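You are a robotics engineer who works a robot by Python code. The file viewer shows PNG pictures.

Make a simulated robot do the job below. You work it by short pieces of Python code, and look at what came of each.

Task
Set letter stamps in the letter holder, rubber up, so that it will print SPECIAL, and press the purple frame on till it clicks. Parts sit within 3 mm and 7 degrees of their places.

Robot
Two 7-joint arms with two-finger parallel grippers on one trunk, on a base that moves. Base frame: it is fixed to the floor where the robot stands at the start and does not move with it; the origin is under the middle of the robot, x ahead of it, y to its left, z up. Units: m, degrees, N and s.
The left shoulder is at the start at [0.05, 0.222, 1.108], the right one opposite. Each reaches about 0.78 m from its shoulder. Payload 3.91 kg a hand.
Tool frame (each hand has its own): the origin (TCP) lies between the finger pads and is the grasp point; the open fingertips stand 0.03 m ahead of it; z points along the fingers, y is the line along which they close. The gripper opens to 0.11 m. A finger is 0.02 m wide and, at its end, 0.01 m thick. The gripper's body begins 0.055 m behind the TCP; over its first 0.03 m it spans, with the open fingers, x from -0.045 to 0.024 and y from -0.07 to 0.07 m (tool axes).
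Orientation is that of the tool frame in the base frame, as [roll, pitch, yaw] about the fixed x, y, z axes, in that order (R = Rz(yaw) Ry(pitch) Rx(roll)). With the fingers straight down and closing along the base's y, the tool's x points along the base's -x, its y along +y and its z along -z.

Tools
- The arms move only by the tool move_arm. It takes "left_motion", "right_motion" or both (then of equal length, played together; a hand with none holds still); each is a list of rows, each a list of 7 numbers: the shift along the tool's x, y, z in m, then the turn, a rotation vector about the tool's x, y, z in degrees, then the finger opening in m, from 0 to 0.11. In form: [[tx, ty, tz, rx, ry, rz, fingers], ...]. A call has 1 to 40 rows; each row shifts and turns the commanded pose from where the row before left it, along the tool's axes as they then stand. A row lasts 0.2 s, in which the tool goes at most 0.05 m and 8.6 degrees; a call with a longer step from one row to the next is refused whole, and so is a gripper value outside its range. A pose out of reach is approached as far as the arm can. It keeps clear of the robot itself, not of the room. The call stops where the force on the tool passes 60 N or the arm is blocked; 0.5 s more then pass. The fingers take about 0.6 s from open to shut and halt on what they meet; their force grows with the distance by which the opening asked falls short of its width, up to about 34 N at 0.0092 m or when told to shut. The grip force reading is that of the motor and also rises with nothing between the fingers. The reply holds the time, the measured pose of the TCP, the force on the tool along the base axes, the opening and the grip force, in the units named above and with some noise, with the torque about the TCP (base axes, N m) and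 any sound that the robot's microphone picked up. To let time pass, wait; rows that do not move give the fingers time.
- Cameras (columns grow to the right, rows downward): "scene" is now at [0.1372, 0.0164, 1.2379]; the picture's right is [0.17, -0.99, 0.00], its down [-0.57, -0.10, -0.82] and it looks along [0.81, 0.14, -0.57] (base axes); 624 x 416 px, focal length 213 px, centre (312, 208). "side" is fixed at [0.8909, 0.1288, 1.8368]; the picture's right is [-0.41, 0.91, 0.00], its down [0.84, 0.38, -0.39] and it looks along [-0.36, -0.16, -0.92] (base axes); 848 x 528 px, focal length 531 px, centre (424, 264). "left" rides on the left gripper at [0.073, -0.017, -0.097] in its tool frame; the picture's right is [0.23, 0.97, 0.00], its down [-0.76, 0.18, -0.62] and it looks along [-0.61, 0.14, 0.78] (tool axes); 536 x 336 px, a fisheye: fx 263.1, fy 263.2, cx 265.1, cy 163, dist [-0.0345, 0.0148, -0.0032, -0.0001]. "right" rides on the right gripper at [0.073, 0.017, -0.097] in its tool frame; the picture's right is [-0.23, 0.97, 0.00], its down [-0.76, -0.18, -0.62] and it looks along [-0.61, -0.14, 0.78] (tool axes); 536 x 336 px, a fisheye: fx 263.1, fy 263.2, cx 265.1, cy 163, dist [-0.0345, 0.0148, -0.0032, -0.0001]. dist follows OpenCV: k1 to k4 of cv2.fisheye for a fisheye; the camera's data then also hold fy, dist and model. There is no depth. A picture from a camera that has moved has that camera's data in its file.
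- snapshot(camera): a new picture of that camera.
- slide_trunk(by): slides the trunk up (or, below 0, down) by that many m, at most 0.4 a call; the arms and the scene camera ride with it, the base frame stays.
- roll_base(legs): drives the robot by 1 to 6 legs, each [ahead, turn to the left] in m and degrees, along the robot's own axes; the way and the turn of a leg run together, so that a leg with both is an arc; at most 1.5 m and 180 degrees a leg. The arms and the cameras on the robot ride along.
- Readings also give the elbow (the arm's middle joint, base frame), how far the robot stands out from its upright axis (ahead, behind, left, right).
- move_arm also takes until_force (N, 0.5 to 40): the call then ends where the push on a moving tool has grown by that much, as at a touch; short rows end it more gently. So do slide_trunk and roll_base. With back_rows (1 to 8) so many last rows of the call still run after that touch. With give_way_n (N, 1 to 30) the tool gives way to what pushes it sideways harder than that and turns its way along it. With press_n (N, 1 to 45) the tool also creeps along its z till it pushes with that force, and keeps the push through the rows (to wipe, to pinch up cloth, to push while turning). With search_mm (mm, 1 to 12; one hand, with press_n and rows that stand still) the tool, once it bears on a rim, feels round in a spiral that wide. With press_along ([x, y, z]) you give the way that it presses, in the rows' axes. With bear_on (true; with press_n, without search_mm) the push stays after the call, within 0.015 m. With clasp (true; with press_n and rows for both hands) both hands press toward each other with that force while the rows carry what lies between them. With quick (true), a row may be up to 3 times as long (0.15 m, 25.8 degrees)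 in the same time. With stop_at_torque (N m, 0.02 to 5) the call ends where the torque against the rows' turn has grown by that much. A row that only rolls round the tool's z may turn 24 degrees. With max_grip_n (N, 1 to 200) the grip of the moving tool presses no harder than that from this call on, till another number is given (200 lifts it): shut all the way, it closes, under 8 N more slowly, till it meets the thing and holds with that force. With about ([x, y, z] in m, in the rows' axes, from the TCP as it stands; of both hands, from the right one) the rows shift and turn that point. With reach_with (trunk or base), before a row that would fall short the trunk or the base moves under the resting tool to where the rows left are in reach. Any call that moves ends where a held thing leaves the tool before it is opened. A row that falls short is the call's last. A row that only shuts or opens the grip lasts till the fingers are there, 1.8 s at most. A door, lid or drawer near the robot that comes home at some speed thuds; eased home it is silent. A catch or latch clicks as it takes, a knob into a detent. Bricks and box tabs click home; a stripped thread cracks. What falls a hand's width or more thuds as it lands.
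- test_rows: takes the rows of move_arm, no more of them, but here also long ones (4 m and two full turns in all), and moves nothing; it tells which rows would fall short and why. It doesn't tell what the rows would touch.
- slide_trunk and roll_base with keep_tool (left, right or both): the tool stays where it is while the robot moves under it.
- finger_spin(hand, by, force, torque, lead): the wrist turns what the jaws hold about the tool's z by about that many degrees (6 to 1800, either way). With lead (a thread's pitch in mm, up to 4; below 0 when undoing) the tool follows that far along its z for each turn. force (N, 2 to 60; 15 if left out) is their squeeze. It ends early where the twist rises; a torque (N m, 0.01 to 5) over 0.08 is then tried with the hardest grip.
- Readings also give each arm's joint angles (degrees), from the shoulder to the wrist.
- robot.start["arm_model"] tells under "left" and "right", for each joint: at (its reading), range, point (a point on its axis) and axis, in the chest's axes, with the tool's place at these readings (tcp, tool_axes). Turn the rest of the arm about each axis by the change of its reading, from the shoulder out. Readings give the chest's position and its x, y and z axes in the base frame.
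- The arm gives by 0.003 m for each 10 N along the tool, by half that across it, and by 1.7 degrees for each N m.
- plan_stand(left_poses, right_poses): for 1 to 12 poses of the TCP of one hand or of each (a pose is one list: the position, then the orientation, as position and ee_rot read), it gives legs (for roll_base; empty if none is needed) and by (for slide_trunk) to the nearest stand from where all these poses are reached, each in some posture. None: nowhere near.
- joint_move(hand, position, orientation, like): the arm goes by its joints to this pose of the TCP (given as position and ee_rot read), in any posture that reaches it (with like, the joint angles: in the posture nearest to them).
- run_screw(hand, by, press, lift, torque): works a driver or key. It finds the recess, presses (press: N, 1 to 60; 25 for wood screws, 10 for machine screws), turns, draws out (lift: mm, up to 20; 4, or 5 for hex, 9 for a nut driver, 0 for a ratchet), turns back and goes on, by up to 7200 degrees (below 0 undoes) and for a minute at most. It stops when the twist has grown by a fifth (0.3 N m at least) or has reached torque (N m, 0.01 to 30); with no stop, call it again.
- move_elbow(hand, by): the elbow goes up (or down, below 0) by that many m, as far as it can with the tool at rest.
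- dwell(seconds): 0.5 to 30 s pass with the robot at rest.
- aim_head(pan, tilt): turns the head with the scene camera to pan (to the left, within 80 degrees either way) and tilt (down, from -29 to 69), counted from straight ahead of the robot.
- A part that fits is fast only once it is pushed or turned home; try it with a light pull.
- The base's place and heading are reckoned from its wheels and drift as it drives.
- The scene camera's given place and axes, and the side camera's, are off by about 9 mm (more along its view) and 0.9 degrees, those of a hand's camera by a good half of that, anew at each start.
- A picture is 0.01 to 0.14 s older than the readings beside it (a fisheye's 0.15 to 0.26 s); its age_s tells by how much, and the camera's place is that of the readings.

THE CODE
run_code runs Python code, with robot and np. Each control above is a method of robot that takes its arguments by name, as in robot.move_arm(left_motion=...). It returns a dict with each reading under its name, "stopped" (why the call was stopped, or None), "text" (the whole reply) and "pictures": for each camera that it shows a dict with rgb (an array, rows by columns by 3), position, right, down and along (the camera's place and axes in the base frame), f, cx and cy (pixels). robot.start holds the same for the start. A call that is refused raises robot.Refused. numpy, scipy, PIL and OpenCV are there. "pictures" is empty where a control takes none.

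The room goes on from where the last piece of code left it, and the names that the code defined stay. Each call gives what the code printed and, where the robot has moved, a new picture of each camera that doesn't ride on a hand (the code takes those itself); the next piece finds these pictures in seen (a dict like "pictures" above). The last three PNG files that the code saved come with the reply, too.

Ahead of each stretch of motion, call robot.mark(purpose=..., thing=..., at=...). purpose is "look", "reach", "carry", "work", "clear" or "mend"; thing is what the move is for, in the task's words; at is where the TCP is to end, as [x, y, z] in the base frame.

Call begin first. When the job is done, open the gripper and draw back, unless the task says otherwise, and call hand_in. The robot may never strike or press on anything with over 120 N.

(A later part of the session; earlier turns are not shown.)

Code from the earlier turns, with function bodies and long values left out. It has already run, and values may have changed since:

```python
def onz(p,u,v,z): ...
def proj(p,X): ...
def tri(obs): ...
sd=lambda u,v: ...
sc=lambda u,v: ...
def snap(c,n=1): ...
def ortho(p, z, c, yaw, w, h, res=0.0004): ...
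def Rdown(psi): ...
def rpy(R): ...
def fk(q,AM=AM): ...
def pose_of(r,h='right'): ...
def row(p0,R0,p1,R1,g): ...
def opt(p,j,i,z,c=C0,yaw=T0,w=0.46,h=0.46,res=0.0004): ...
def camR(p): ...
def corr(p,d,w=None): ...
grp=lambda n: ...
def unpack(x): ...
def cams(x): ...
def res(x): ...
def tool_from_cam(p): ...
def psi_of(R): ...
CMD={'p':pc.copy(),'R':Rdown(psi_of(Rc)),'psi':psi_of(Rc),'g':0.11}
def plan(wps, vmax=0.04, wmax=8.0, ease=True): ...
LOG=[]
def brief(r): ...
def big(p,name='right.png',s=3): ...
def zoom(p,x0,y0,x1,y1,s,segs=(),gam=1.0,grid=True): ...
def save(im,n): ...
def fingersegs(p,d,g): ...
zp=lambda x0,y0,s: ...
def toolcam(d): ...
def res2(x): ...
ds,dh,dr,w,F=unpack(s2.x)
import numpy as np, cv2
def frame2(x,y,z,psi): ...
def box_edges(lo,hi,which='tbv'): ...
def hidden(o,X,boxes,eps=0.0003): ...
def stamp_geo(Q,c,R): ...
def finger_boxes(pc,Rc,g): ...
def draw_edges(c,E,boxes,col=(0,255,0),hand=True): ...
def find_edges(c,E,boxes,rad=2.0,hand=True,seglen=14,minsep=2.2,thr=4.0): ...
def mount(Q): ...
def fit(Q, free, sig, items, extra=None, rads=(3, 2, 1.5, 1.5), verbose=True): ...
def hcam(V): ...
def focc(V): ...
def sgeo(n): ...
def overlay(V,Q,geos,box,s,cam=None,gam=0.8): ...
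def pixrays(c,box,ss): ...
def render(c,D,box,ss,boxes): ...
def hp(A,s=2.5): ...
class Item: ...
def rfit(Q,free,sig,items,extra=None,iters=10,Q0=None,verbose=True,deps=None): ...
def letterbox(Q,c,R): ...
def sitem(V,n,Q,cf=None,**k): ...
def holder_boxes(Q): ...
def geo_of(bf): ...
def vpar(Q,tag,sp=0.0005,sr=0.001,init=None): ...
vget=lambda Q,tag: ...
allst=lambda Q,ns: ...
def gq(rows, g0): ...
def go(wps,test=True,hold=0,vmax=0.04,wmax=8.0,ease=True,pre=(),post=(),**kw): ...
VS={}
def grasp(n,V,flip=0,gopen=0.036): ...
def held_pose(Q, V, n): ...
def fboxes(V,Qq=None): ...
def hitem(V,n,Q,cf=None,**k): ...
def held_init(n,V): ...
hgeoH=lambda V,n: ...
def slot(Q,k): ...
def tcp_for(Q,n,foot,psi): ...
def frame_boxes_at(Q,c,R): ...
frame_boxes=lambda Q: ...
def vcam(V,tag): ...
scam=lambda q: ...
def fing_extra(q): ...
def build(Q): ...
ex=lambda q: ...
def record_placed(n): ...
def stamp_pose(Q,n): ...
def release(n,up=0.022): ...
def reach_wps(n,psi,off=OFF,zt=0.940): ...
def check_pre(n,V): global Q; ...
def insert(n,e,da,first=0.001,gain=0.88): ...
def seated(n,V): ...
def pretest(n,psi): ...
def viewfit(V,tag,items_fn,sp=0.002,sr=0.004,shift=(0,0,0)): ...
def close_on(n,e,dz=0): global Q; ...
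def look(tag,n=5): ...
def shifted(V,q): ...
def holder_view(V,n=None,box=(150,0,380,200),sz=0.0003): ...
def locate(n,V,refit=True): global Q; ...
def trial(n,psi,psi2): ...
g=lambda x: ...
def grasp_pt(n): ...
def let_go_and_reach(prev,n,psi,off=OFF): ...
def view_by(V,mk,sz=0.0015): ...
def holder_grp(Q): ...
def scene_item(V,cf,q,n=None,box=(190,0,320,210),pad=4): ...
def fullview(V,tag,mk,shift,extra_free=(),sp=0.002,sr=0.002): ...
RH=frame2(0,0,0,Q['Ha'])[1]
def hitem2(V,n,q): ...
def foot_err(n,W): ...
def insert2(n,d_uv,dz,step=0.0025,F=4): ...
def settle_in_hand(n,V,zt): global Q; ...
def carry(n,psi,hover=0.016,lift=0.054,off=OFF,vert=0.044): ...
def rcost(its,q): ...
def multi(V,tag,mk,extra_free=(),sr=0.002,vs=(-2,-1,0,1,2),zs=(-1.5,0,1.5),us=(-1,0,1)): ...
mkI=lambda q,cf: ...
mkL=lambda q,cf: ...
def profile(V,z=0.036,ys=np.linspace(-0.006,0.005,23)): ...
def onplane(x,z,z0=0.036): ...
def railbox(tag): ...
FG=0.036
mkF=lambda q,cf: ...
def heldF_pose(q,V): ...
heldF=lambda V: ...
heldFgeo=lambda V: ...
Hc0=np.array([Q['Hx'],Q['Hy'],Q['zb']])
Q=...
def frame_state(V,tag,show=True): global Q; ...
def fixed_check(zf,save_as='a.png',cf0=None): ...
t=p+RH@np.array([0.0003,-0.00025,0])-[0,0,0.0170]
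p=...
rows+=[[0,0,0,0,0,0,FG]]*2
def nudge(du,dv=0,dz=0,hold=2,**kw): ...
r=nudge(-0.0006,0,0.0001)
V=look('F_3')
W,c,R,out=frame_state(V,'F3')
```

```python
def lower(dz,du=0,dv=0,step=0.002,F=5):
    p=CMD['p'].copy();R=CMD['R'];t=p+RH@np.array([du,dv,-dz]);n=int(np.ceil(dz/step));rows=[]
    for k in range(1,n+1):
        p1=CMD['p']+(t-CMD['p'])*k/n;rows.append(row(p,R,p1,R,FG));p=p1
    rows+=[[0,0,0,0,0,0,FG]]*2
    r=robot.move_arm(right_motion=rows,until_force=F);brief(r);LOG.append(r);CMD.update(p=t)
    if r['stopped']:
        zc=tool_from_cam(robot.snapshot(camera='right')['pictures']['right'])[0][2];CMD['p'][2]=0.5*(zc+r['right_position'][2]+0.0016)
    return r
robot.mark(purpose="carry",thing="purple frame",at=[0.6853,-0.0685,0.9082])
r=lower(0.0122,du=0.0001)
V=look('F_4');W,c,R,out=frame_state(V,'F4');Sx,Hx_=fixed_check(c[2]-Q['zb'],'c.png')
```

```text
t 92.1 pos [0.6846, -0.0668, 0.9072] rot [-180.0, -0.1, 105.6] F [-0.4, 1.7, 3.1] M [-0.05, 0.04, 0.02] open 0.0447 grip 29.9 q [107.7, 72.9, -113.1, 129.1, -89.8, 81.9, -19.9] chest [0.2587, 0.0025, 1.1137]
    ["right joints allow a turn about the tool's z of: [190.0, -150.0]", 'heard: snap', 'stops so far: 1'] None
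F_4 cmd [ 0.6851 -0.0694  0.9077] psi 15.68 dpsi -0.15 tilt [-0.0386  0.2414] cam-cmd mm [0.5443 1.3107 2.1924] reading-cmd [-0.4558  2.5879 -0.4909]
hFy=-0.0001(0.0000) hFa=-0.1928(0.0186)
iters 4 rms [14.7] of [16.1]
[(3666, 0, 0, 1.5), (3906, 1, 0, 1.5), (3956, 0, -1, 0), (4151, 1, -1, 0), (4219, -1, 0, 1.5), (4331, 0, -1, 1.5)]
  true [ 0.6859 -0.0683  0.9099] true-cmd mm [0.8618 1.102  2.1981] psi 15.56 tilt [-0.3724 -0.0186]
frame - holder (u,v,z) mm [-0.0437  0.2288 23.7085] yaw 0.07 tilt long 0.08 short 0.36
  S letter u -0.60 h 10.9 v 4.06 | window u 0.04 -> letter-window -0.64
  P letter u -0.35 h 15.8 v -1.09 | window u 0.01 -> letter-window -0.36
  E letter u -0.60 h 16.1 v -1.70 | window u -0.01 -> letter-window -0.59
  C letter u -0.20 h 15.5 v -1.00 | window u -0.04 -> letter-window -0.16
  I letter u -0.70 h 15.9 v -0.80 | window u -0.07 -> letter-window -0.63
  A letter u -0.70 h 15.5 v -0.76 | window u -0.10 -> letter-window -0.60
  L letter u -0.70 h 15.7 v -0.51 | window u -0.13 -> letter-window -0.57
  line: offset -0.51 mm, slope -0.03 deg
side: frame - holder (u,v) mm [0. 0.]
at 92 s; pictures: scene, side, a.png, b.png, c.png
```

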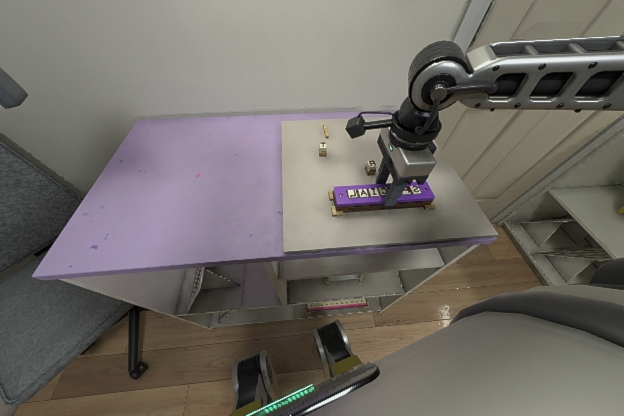

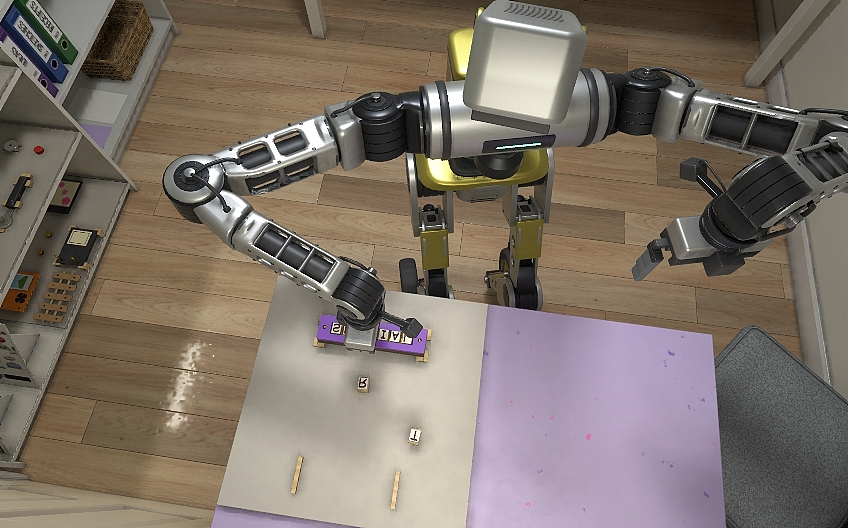

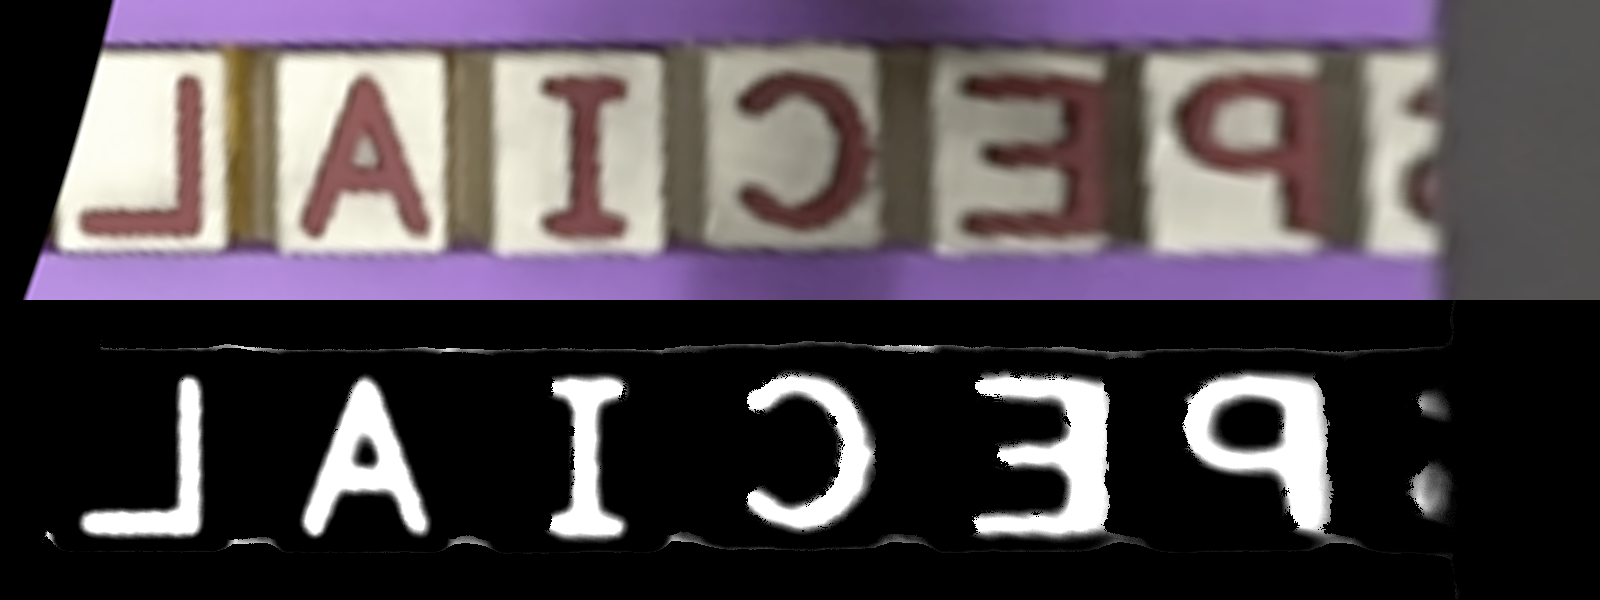

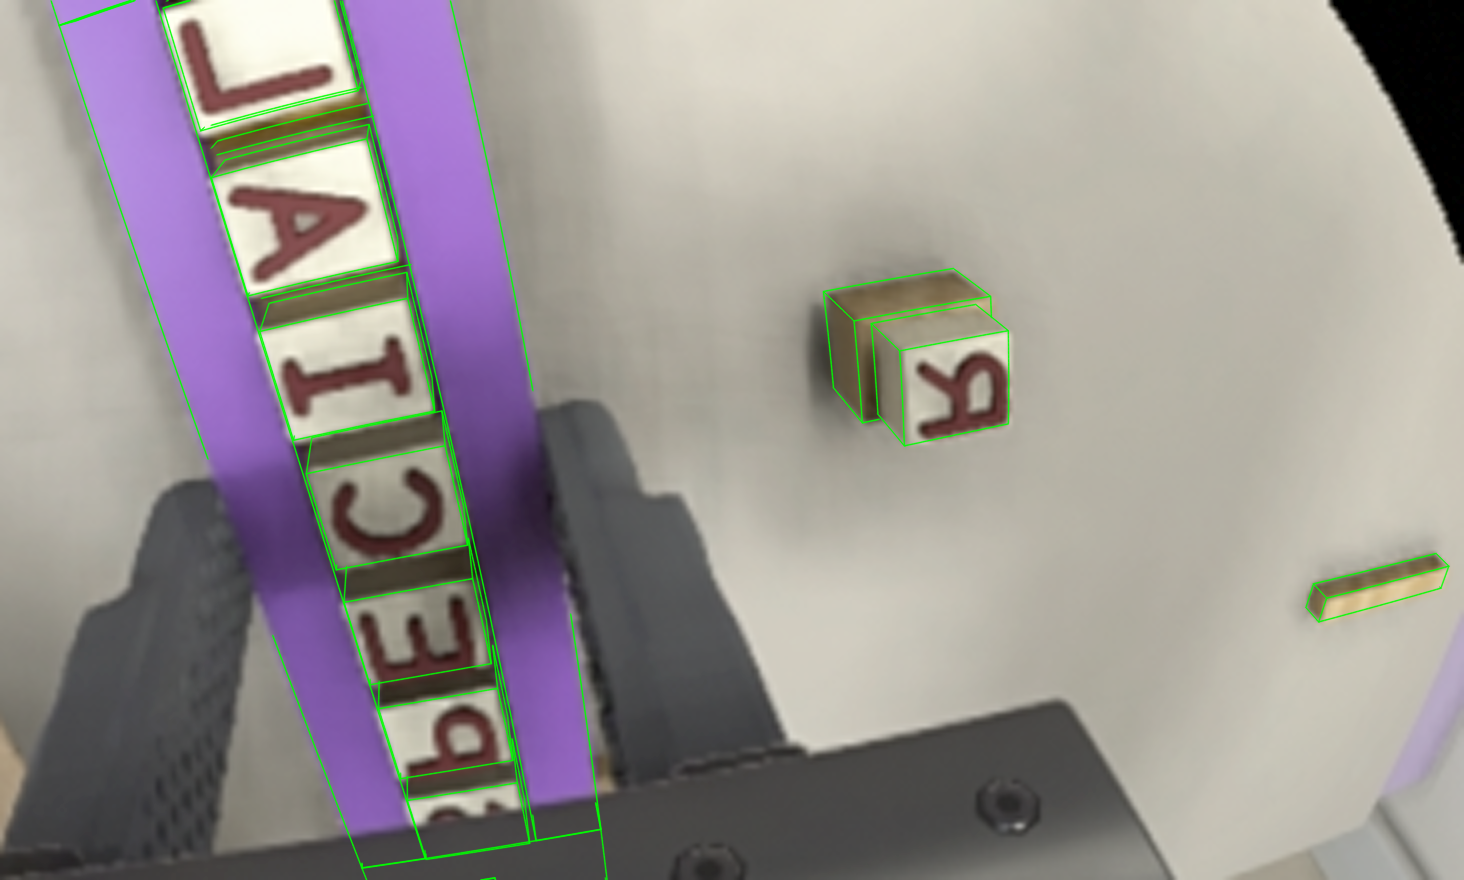

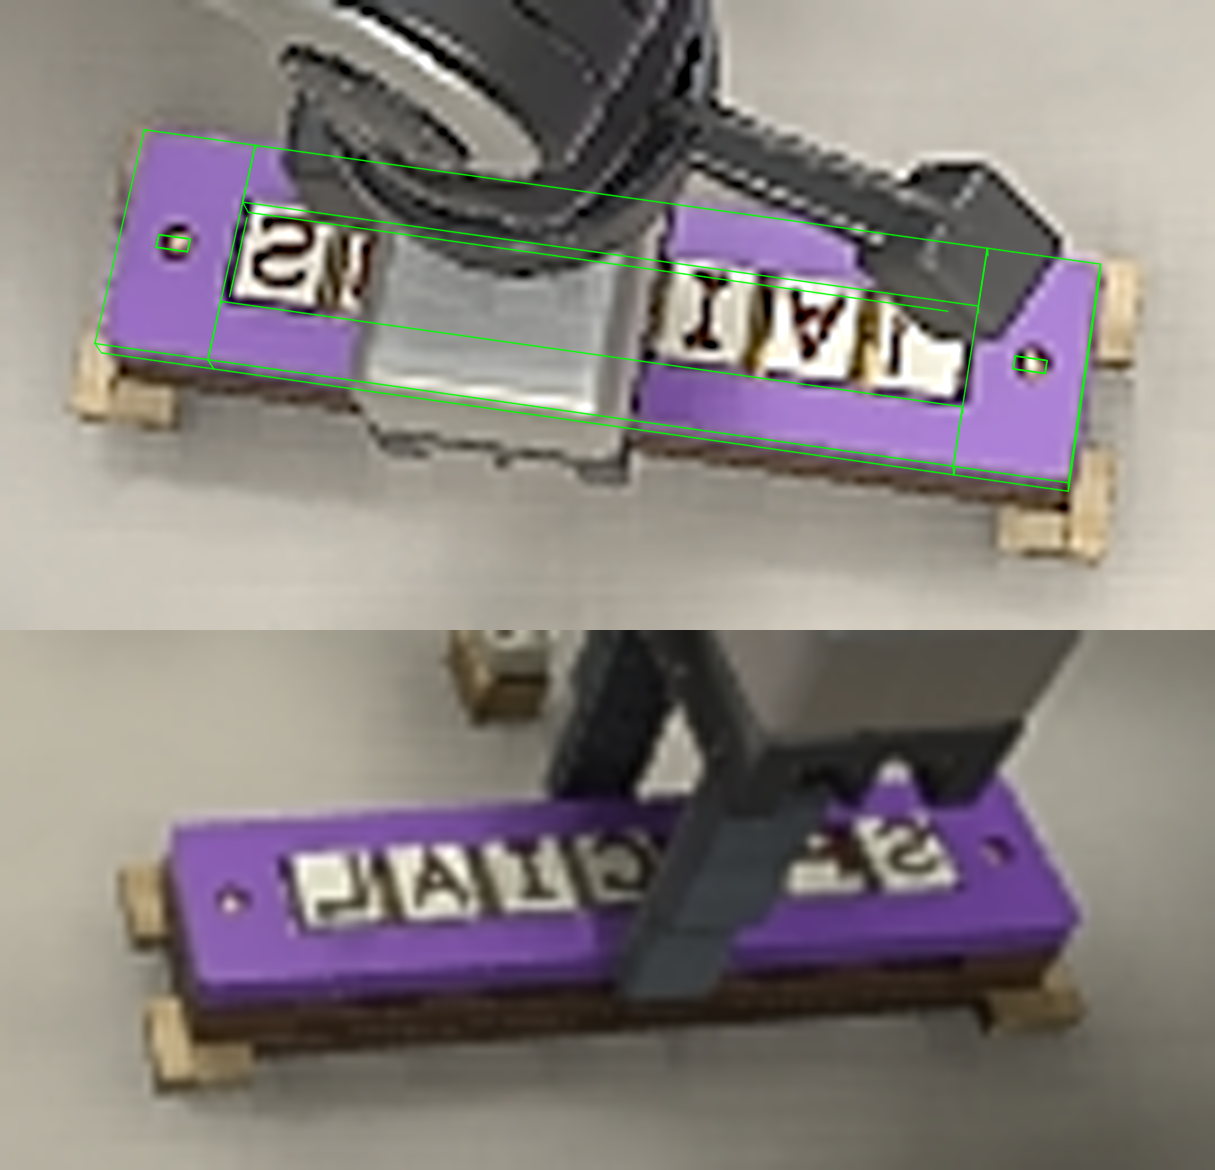

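```python
robot.mark(purpose="work",thing="purple frame",at=[0.6853,-0.0685,0.908])
r=robot.move_arm(right_motion=[[0,0,0,0,0,0,FG]]*4,press_n=20);brief(r);LOG.append(r);print(r['text'])
V=snap('right',5);V['g']=r['right_opening'];V['cmd']=dict(CMD);VS['F_5']=V;print(tool_from_cam(V)[0])
W,c,R,out=frame_state(V,'F5');Sx,Hx_=fixed_check(0.0225,'c.png')
```

```text
t 93.1 pos [0.6846, -0.0669, 0.907] rot [179.7, -0.2, 105.6] F [-1.1, -0.8, 19.4] M [-0.09, 0.12, -0.03] open 0.0447 grip 30.1 q [107.4, 73.0, -112.9, 129.0, -90.1, 81.8, -20.1] chest [0.2559, 0.0028, 1.1142]
    ["right joints allow a turn about the tool's z of: [190.0, -150.0]", 'stops so far: 1'] None
clock: 93.1
left_position: [0.4729, 0.3449, 1.1521]
left_ee_rot: [-179.9, 0.1, -149.4]
left_contact_force: [-0.5, 1.2, 1.1]
left_mean force: [0.01, -0.06, 0.01]
left_moment: [-0.02, 0.02, 0.01]
left_opening: 0.1099
left_grip_force: 0.1
left_joint angles: [117.2, 45.1, -78.2, 105.4, 118.9, -113.3, 68.4]
left_elbow: [0.2567, 0.4874, 1.2181]
right_position: [0.6846, -0.0669, 0.907]
right_ee_rot: [179.7, -0.2, 105.6]
right_contact_force: [-1.1, -0.8, 19.4]
right_mean force: [-0.85, 0.14, 15.6]
right_moment: [-0.09, 0.12, -0.03]
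right_opening: 0.0447
right_grip_force: 30.1
right_joint angles: [107.4, 73.0, -112.9, 129.0, -90.1, 81.8, -20.1]
right_elbow: [0.6398, -0.349, 1.1372]
right joints allow a turn about the tool's z of: [190.0, -150.0]
trunk travel left (down, up): [-0.356, 0.127]
robot x, y, heading: [0.2602, 0.0005, 30.4]
stands out: [0.403, 0.293, 0.486, 0.567]
chest position: [0.2559, 0.0028, 1.1142]
chest axes: [[0.8609, 0.5087, 0.0012], [-0.5087, 0.8609, -0.0009], [-0.0015, 0.0002, 1.0]]
head pan, tilt: [-20.4, 54.0]
stops so far: 1
[ 0.6864 -0.0684  0.9086]
hFy=-0.0001(0.0000) hFa=-0.1928(0.0209)
iters 1 rms [14.1] of [15.7]
[(3443, -1, 0, 0), (3520, 0, 0, 0), (3893, -1, 0, 1.5), (3996, 0, 0, 1.5), (4085, -1, -1, 0), (4232, 0, -1, -1.5)]
  true [ 0.6858 -0.0684  0.9095] true-cmd mm [0.7876 1.0052 1.8436] psi 15.65 tilt [-0.0932  0.0031]
frame - holder (u,v,z) mm [ 0.0262  0.122  23.352 ] yaw 0.16 tilt long 0.03 short 0.09
  S letter u -4.85 h 2.4 v 4.16 | window u 0.21 -> letter-window -5.06
  P letter u -0.35 h 15.8 v -1.04 | window u 0.15 -> letter-window -0.50
  E letter u -0.50 h 16.1 v -1.70 | window u 0.09 -> letter-window -0.59
  C letter u -0.15 h 15.4 v -0.90 | window u 0.03 -> letter-window -0.18
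  I letter u -0.65 h 16.0 v -0.80 | window u -0.03 -> letter-window -0.62
  A letter u -0.65 h 15.4 v -0.76 | window u -0.10 -> letter-window -0.55
  L letter u -0.70 h 15.5 v -0.61 | window u -0.16 -> letter-window -0.54
  line: offset -1.15 mm, slope 1.24 deg
side: frame - holder (u,v) mm [-0.0063  0.0168]
at 93 s; pictures: scene, side, a.png, b.png, c.png
```

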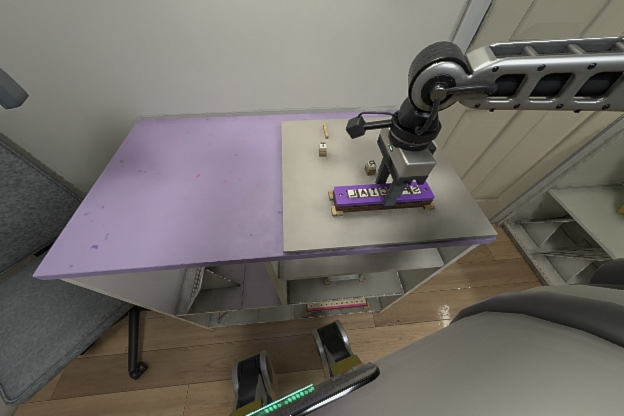

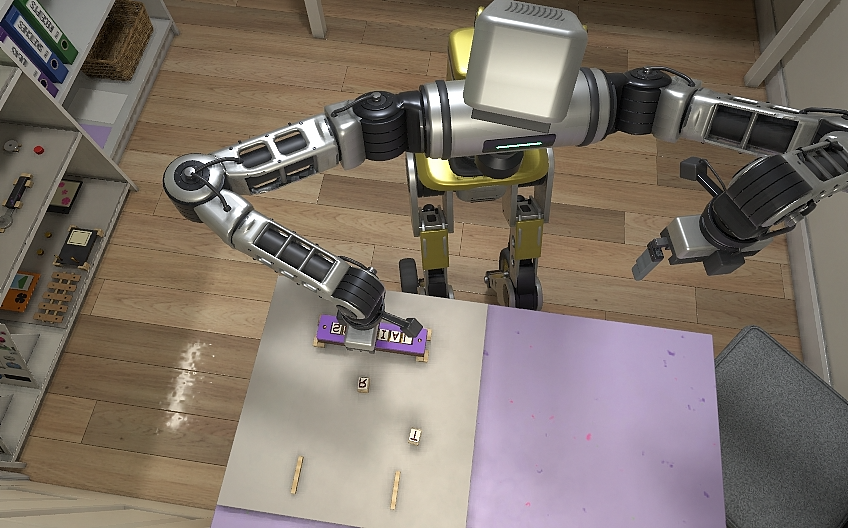

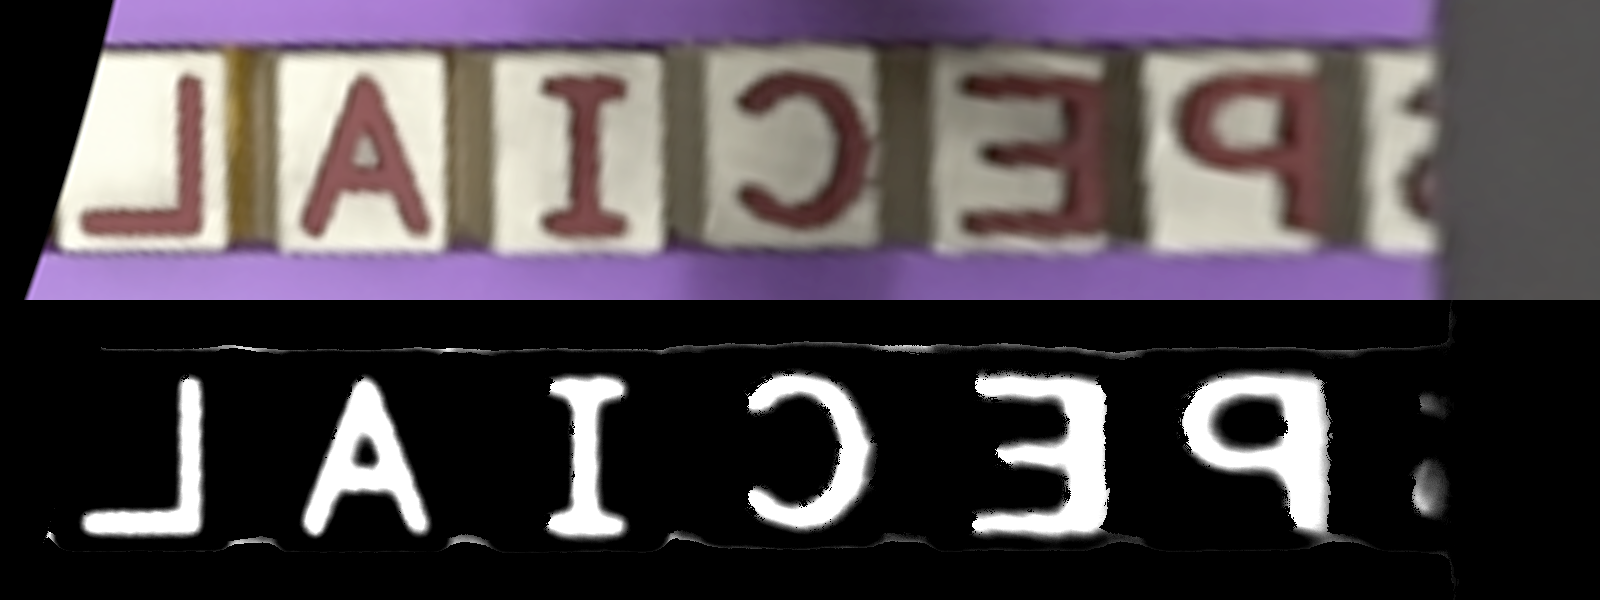

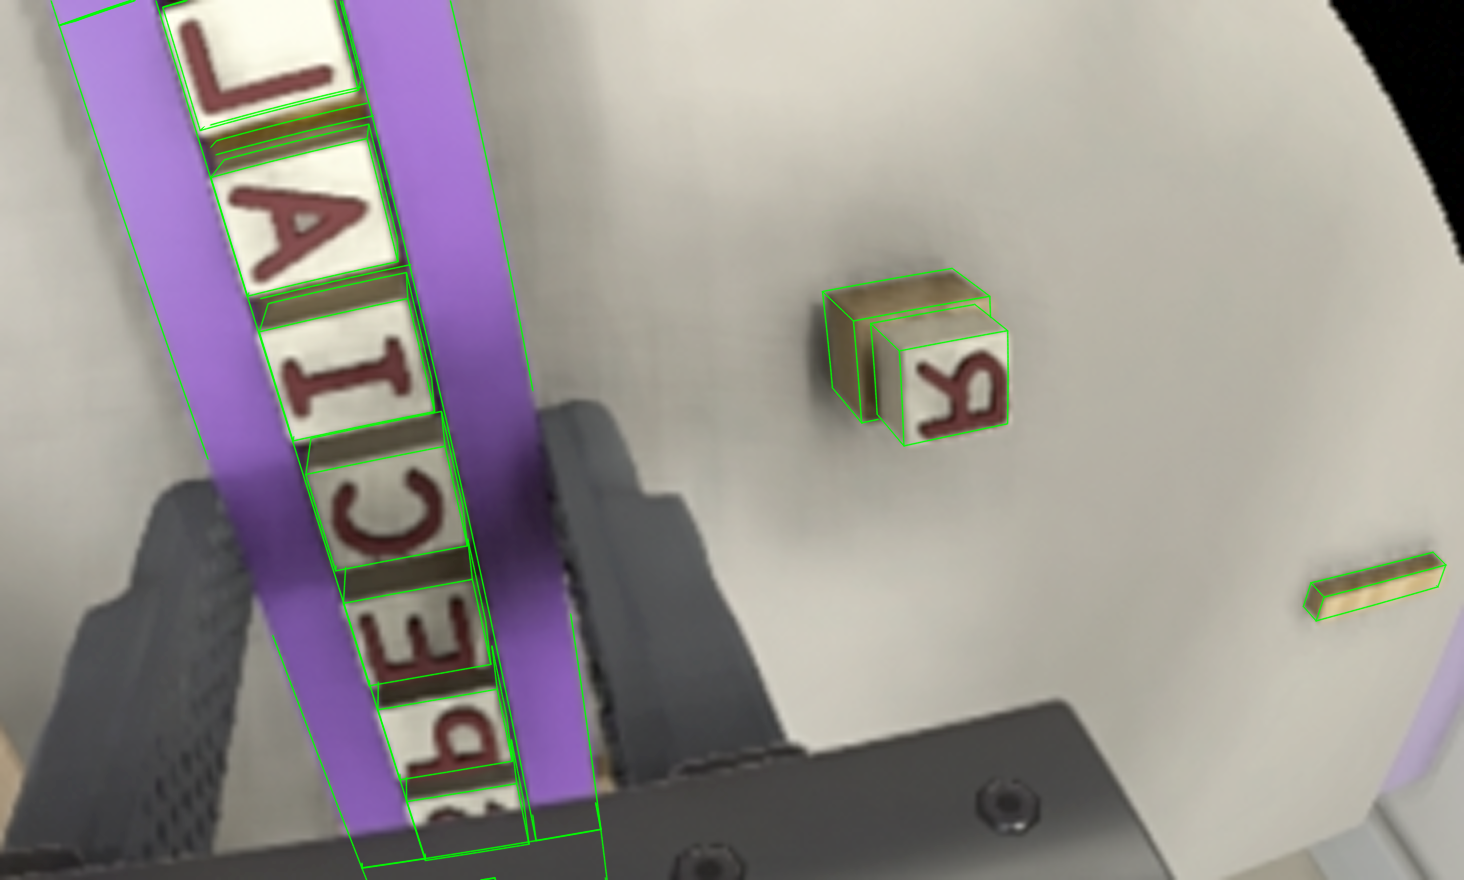

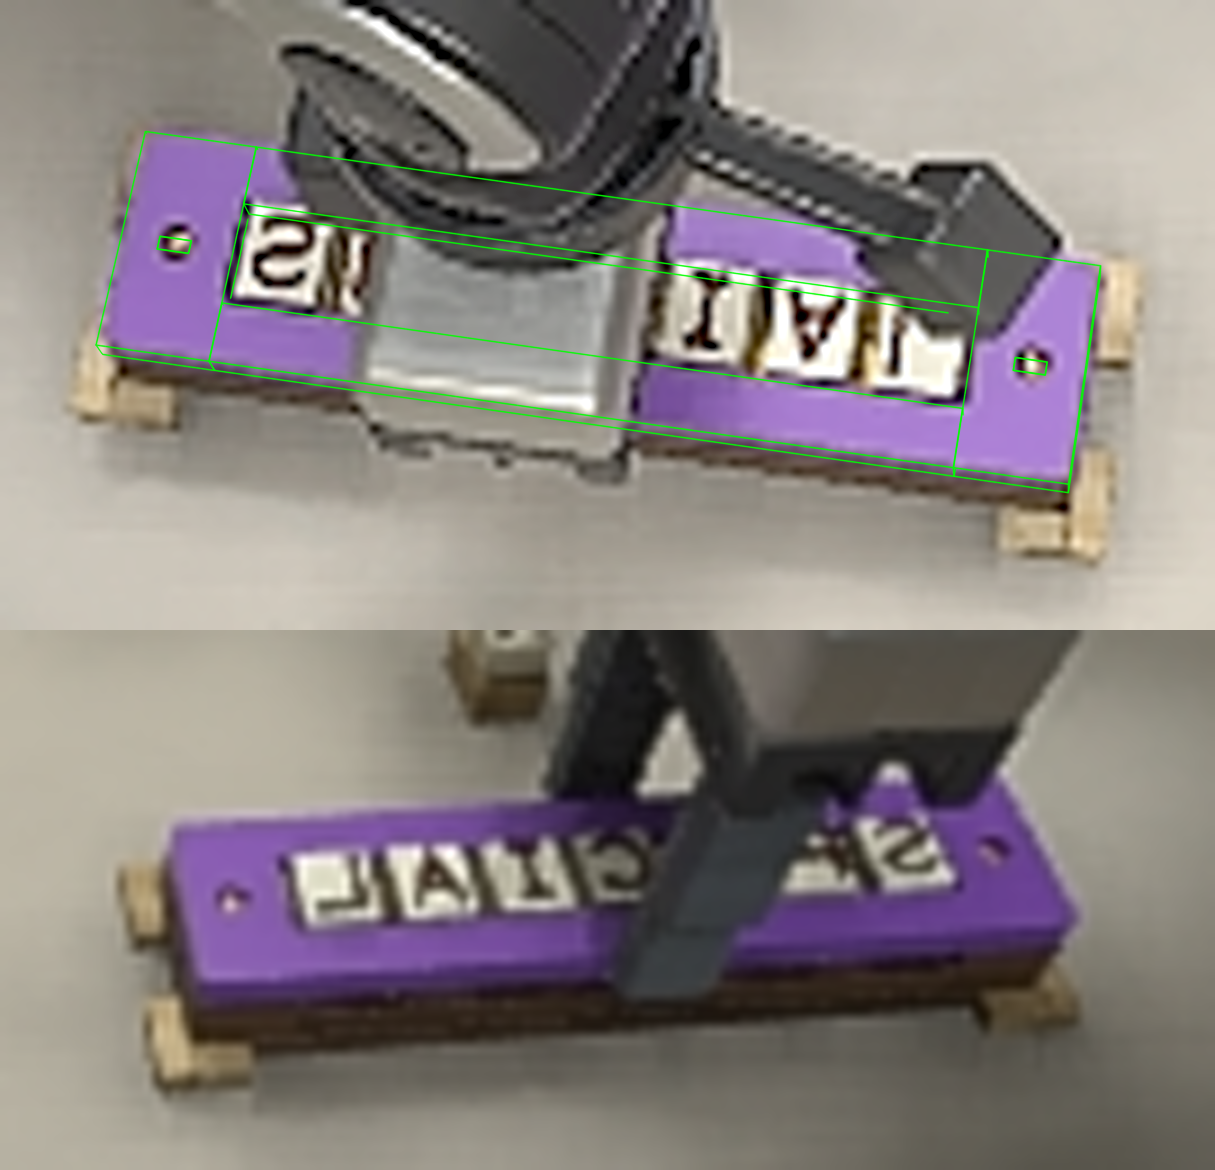

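```python
r=robot.dwell(seconds=0.5);brief(r);print(r.get('right_mean force'))
Sa=snap('side',8);Ha_=snap('scene',8);Va_=snap('right',5);print(tool_from_cam(Va_)[0])
```

```text
t 93.6 pos [0.6846, -0.0669, 0.907] rot [179.7, -0.2, 105.6] F [-0.5, -0.1, 19.0] M [-0.14, 0.12, 0.0] open 0.0447 grip 30.6 q [107.4, 73.0, -112.9, 129.0, -90.0, 81.8, -20.1] chest [0.256, 0.0028, 1.1141]
    ['stops so far: 1'] None
[-1.01, -0.6, 19.7]
[ 0.6864 -0.0684  0.9086]
at 94 s; pictures: scene, side
```

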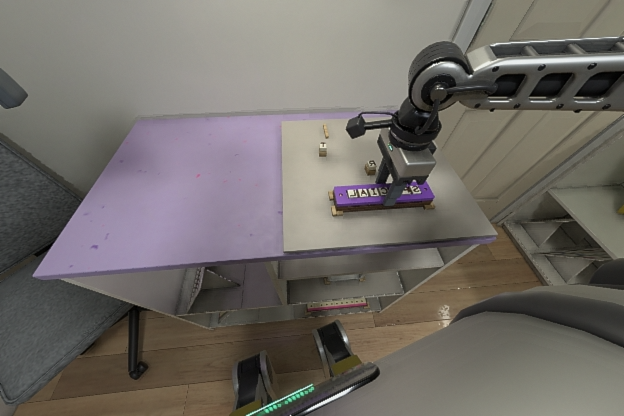

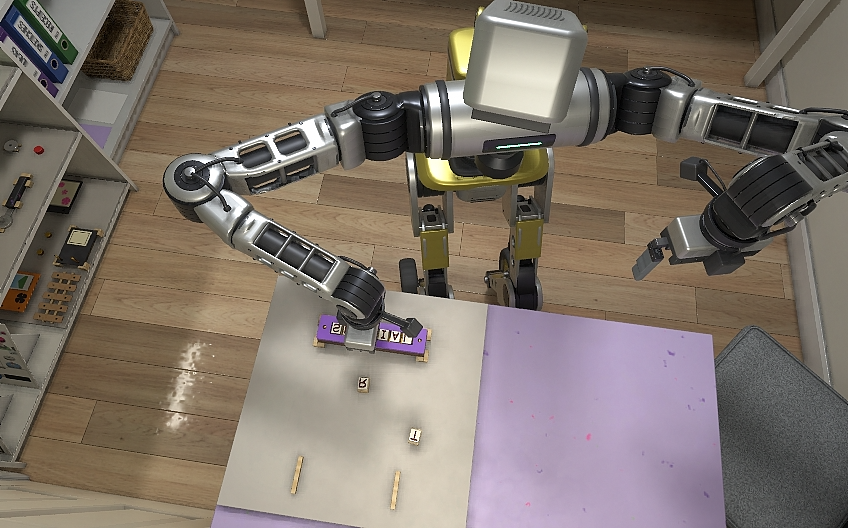

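```python
robot.mark(purpose="work",thing="purple frame",at=[0.6853,-0.0685,0.9105])
r=robot.move_arm(right_motion=[[0,0,-0.002,0,0,0,FG]]*2+[[0,0,0,0,0,0,FG]]*2);brief(r);LOG.append(r);Fz=r['right_mean force'][2];print(r['right_mean force'])
up=0
if Fz>2:
    up=Fz*0.0003+0.0018
    r=robot.move_arm(right_motion=[[0,0,-up/3,0,0,0,FG]]*3+[[0,0,0,0,0,0,FG]]*4);brief(r);LOG.append(r);print(up,r['right_mean force'])
V=snap('right',5);V['g']=r['right_opening'];V['cmd']=dict(CMD);VS['F_6']=V;print(tool_from_cam(V)[0])
Sb=snap('side',8);Hb_=snap('scene',8)
save(np.vstack([zoom(Va_,190,0,420,130,5),zoom(V,190,0,420,130,5)]),'a.png')
save(np.vstack([zoom(Ha_,315,165,450,225,9),zoom(Hb_,315,165,450,225,9)]),'b.png')
```

```text
t 94.5 pos [0.6846, -0.0669, 0.907] rot [179.8, -0.2, 105.6] F [-1.0, 1.0, 9.5] M [-0.08, 0.07, 0.02] open 0.0447 grip 29.7 q [107.3, 73.1, -112.7, 129.1, -90.0, 81.9, -20.0] chest [0.2569, 0.0027, 1.113]
    ["right joints allow a turn about the tool's z of: [190.0, -150.0]", 'stops so far: 1'] None
[-0.85, 0.79, 9.29]
t 96.0 pos [0.6847, -0.0669, 0.9075] rot [-179.9, -0.3, 105.5] F [0.0, 0.2, -1.7] M [-0.02, 0.01, 0.01] open 0.0447 grip 29.3 q [107.4, 73.1, -112.6, 129.2, -89.8, 82.0, -20.0] chest [0.2581, 0.0038, 1.1124]
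    ["right joints allow a turn about the tool's z of: [190.0, -150.0]", 'stops so far: 1'] None
0.004586999999999999 [0.47, 0.35, -2.3]
[ 0.6848 -0.0673  0.9103]
at 96 s; pictures: scene, side, a.png, b.png
```

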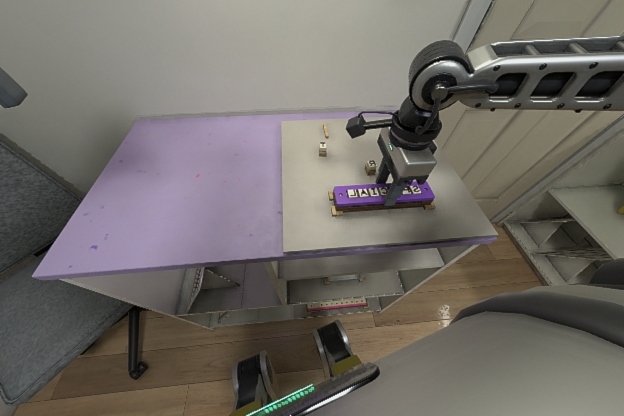

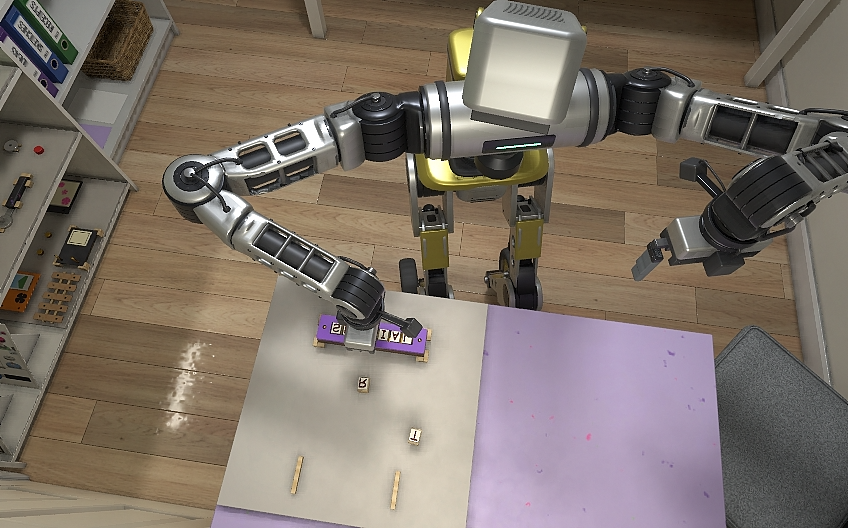

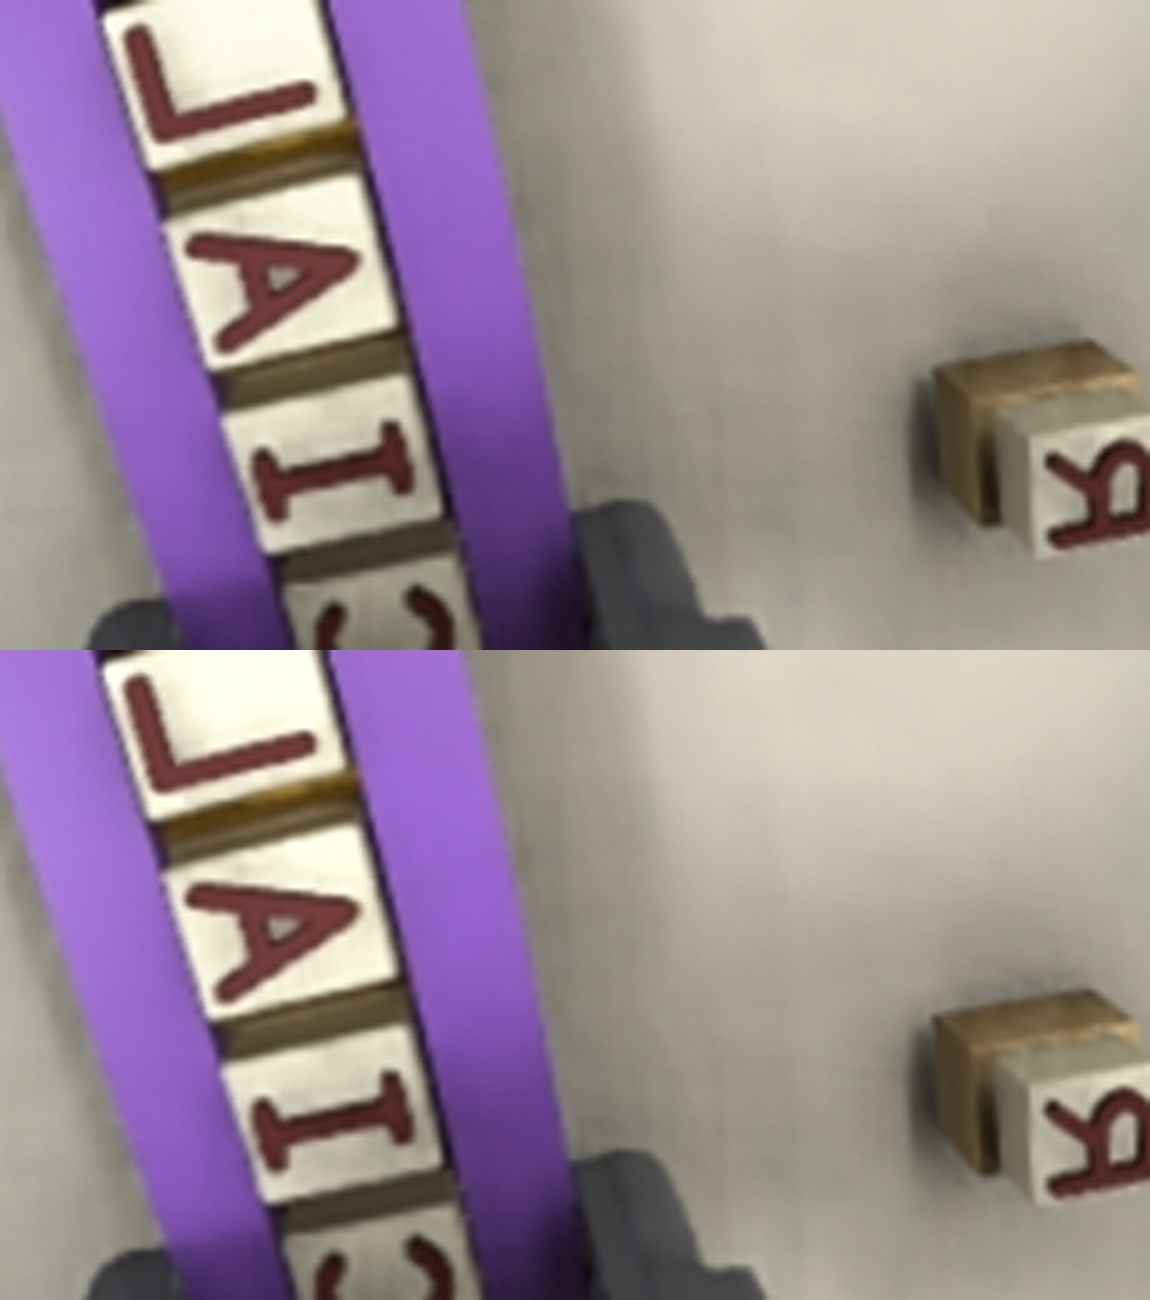

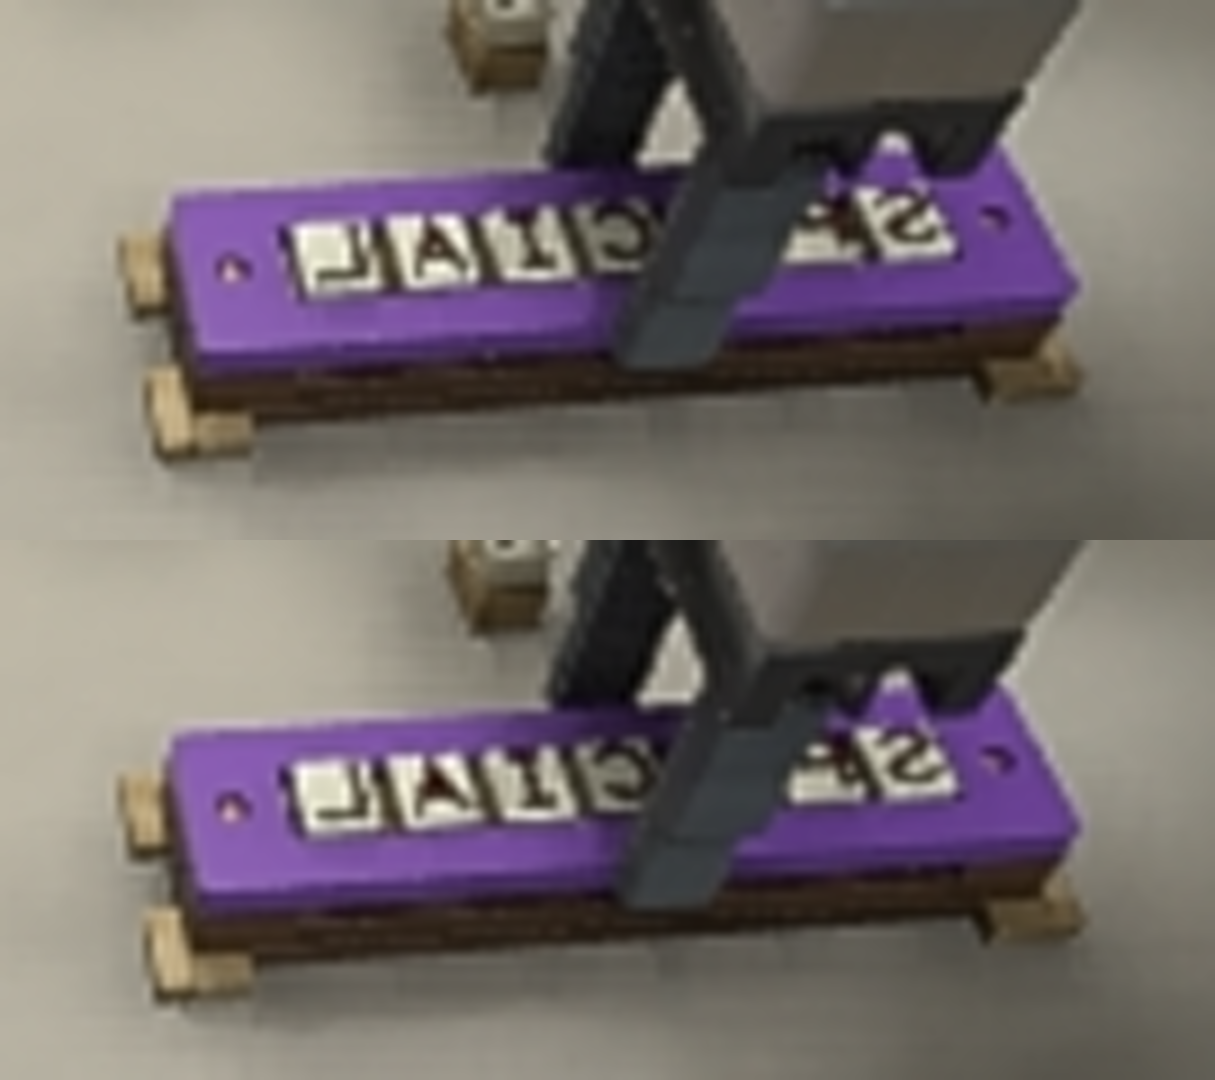

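```python
robot.mark(purpose="work",thing="purple frame",at=[0.6853,-0.0685,0.909])
r=robot.move_arm(right_motion=[[0,0,0.0012,0,0,0,FG],[0,0,0,0,0,0,FG],[0,0,0,0,0,0,FG]]);brief(r);print(r['right_mean force'])
CMD['p']=np.r_[CMD['p'][:2],0.909];p=CMD['p'].copy();t=p+RH@np.array([-0.01,-0.10,0.16])
robot.mark(purpose="clear",thing="purple frame",at=[float(x) for x in t])
r=go([(p+[0,0,0.03],CMD['psi'],0.066),(p+RH@np.array([0,-0.02,0.09]),CMD['psi'],0.11),(t,CMD['psi'],0.11)],vmax=0.035,pre=[[0,0,0,0,0,0,0.066]],hold=1)
V=look('end');big(V)
Se=snap('side',8);He=snap('scene',8)
a=ortho(corr(V,mount(Q)),Q['zb']+0.0335,Hc0,Q['Ha'],0.23,0.07,0.0002);b=ortho(corr(corr(Se,ds),vget(Q,'S0')),Q['zb']+0.0335,Hc0,Q['Ha'],0.23,0.07,0.0002)
save(np.vstack([a,b,b[:,::-1]]),'a.png');save(zoom(He,300,120,460,230,8),'b.png')
```

```text
t 96.7 pos [0.6846, -0.0692, 0.9081] rot [179.8, -0.2, 105.7] F [2.2, 0.6, 1.0] M [0.0, -0.07, 0.04] open 0.0447 grip 30.2 q [107.3, 73.3, -112.6, 129.3, -90.1, 82.0, -20.0] chest [0.2581, 0.004, 1.1125]
    ["right joints allow a turn about the tool's z of: [190.0, -150.0]", 'stops so far: 1'] None
[1.74, 1.23, 0.45]
t 99.1 pos [0.7012, -0.1694, 1.0678] rot [179.7, 0.2, 105.7] F [0.1, -0.2, 0.8] M [0.03, -0.05, -0.01] open 0.1101 grip 0.0 q [124.1, 87.1, -93.8, 121.6, -71.8, 114.5, -36.7] chest [0.258, 0.0039, 1.1124]
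    ["right joints allow a turn about the tool's z of: [200.0, -130.0]", 'stops so far: 1'] None
end cmd [ 0.7025 -0.1684  1.069 ] psi 15.68 dpsi -0.04 tilt [ 0.3251 -0.0891] cam-cmd mm [-1.0912  0.9381  0.6369] reading-cmd [-1.2562 -1.0312 -1.2   ]
at 99 s; pictures: scene, side, right.png, a.png, b.png
```

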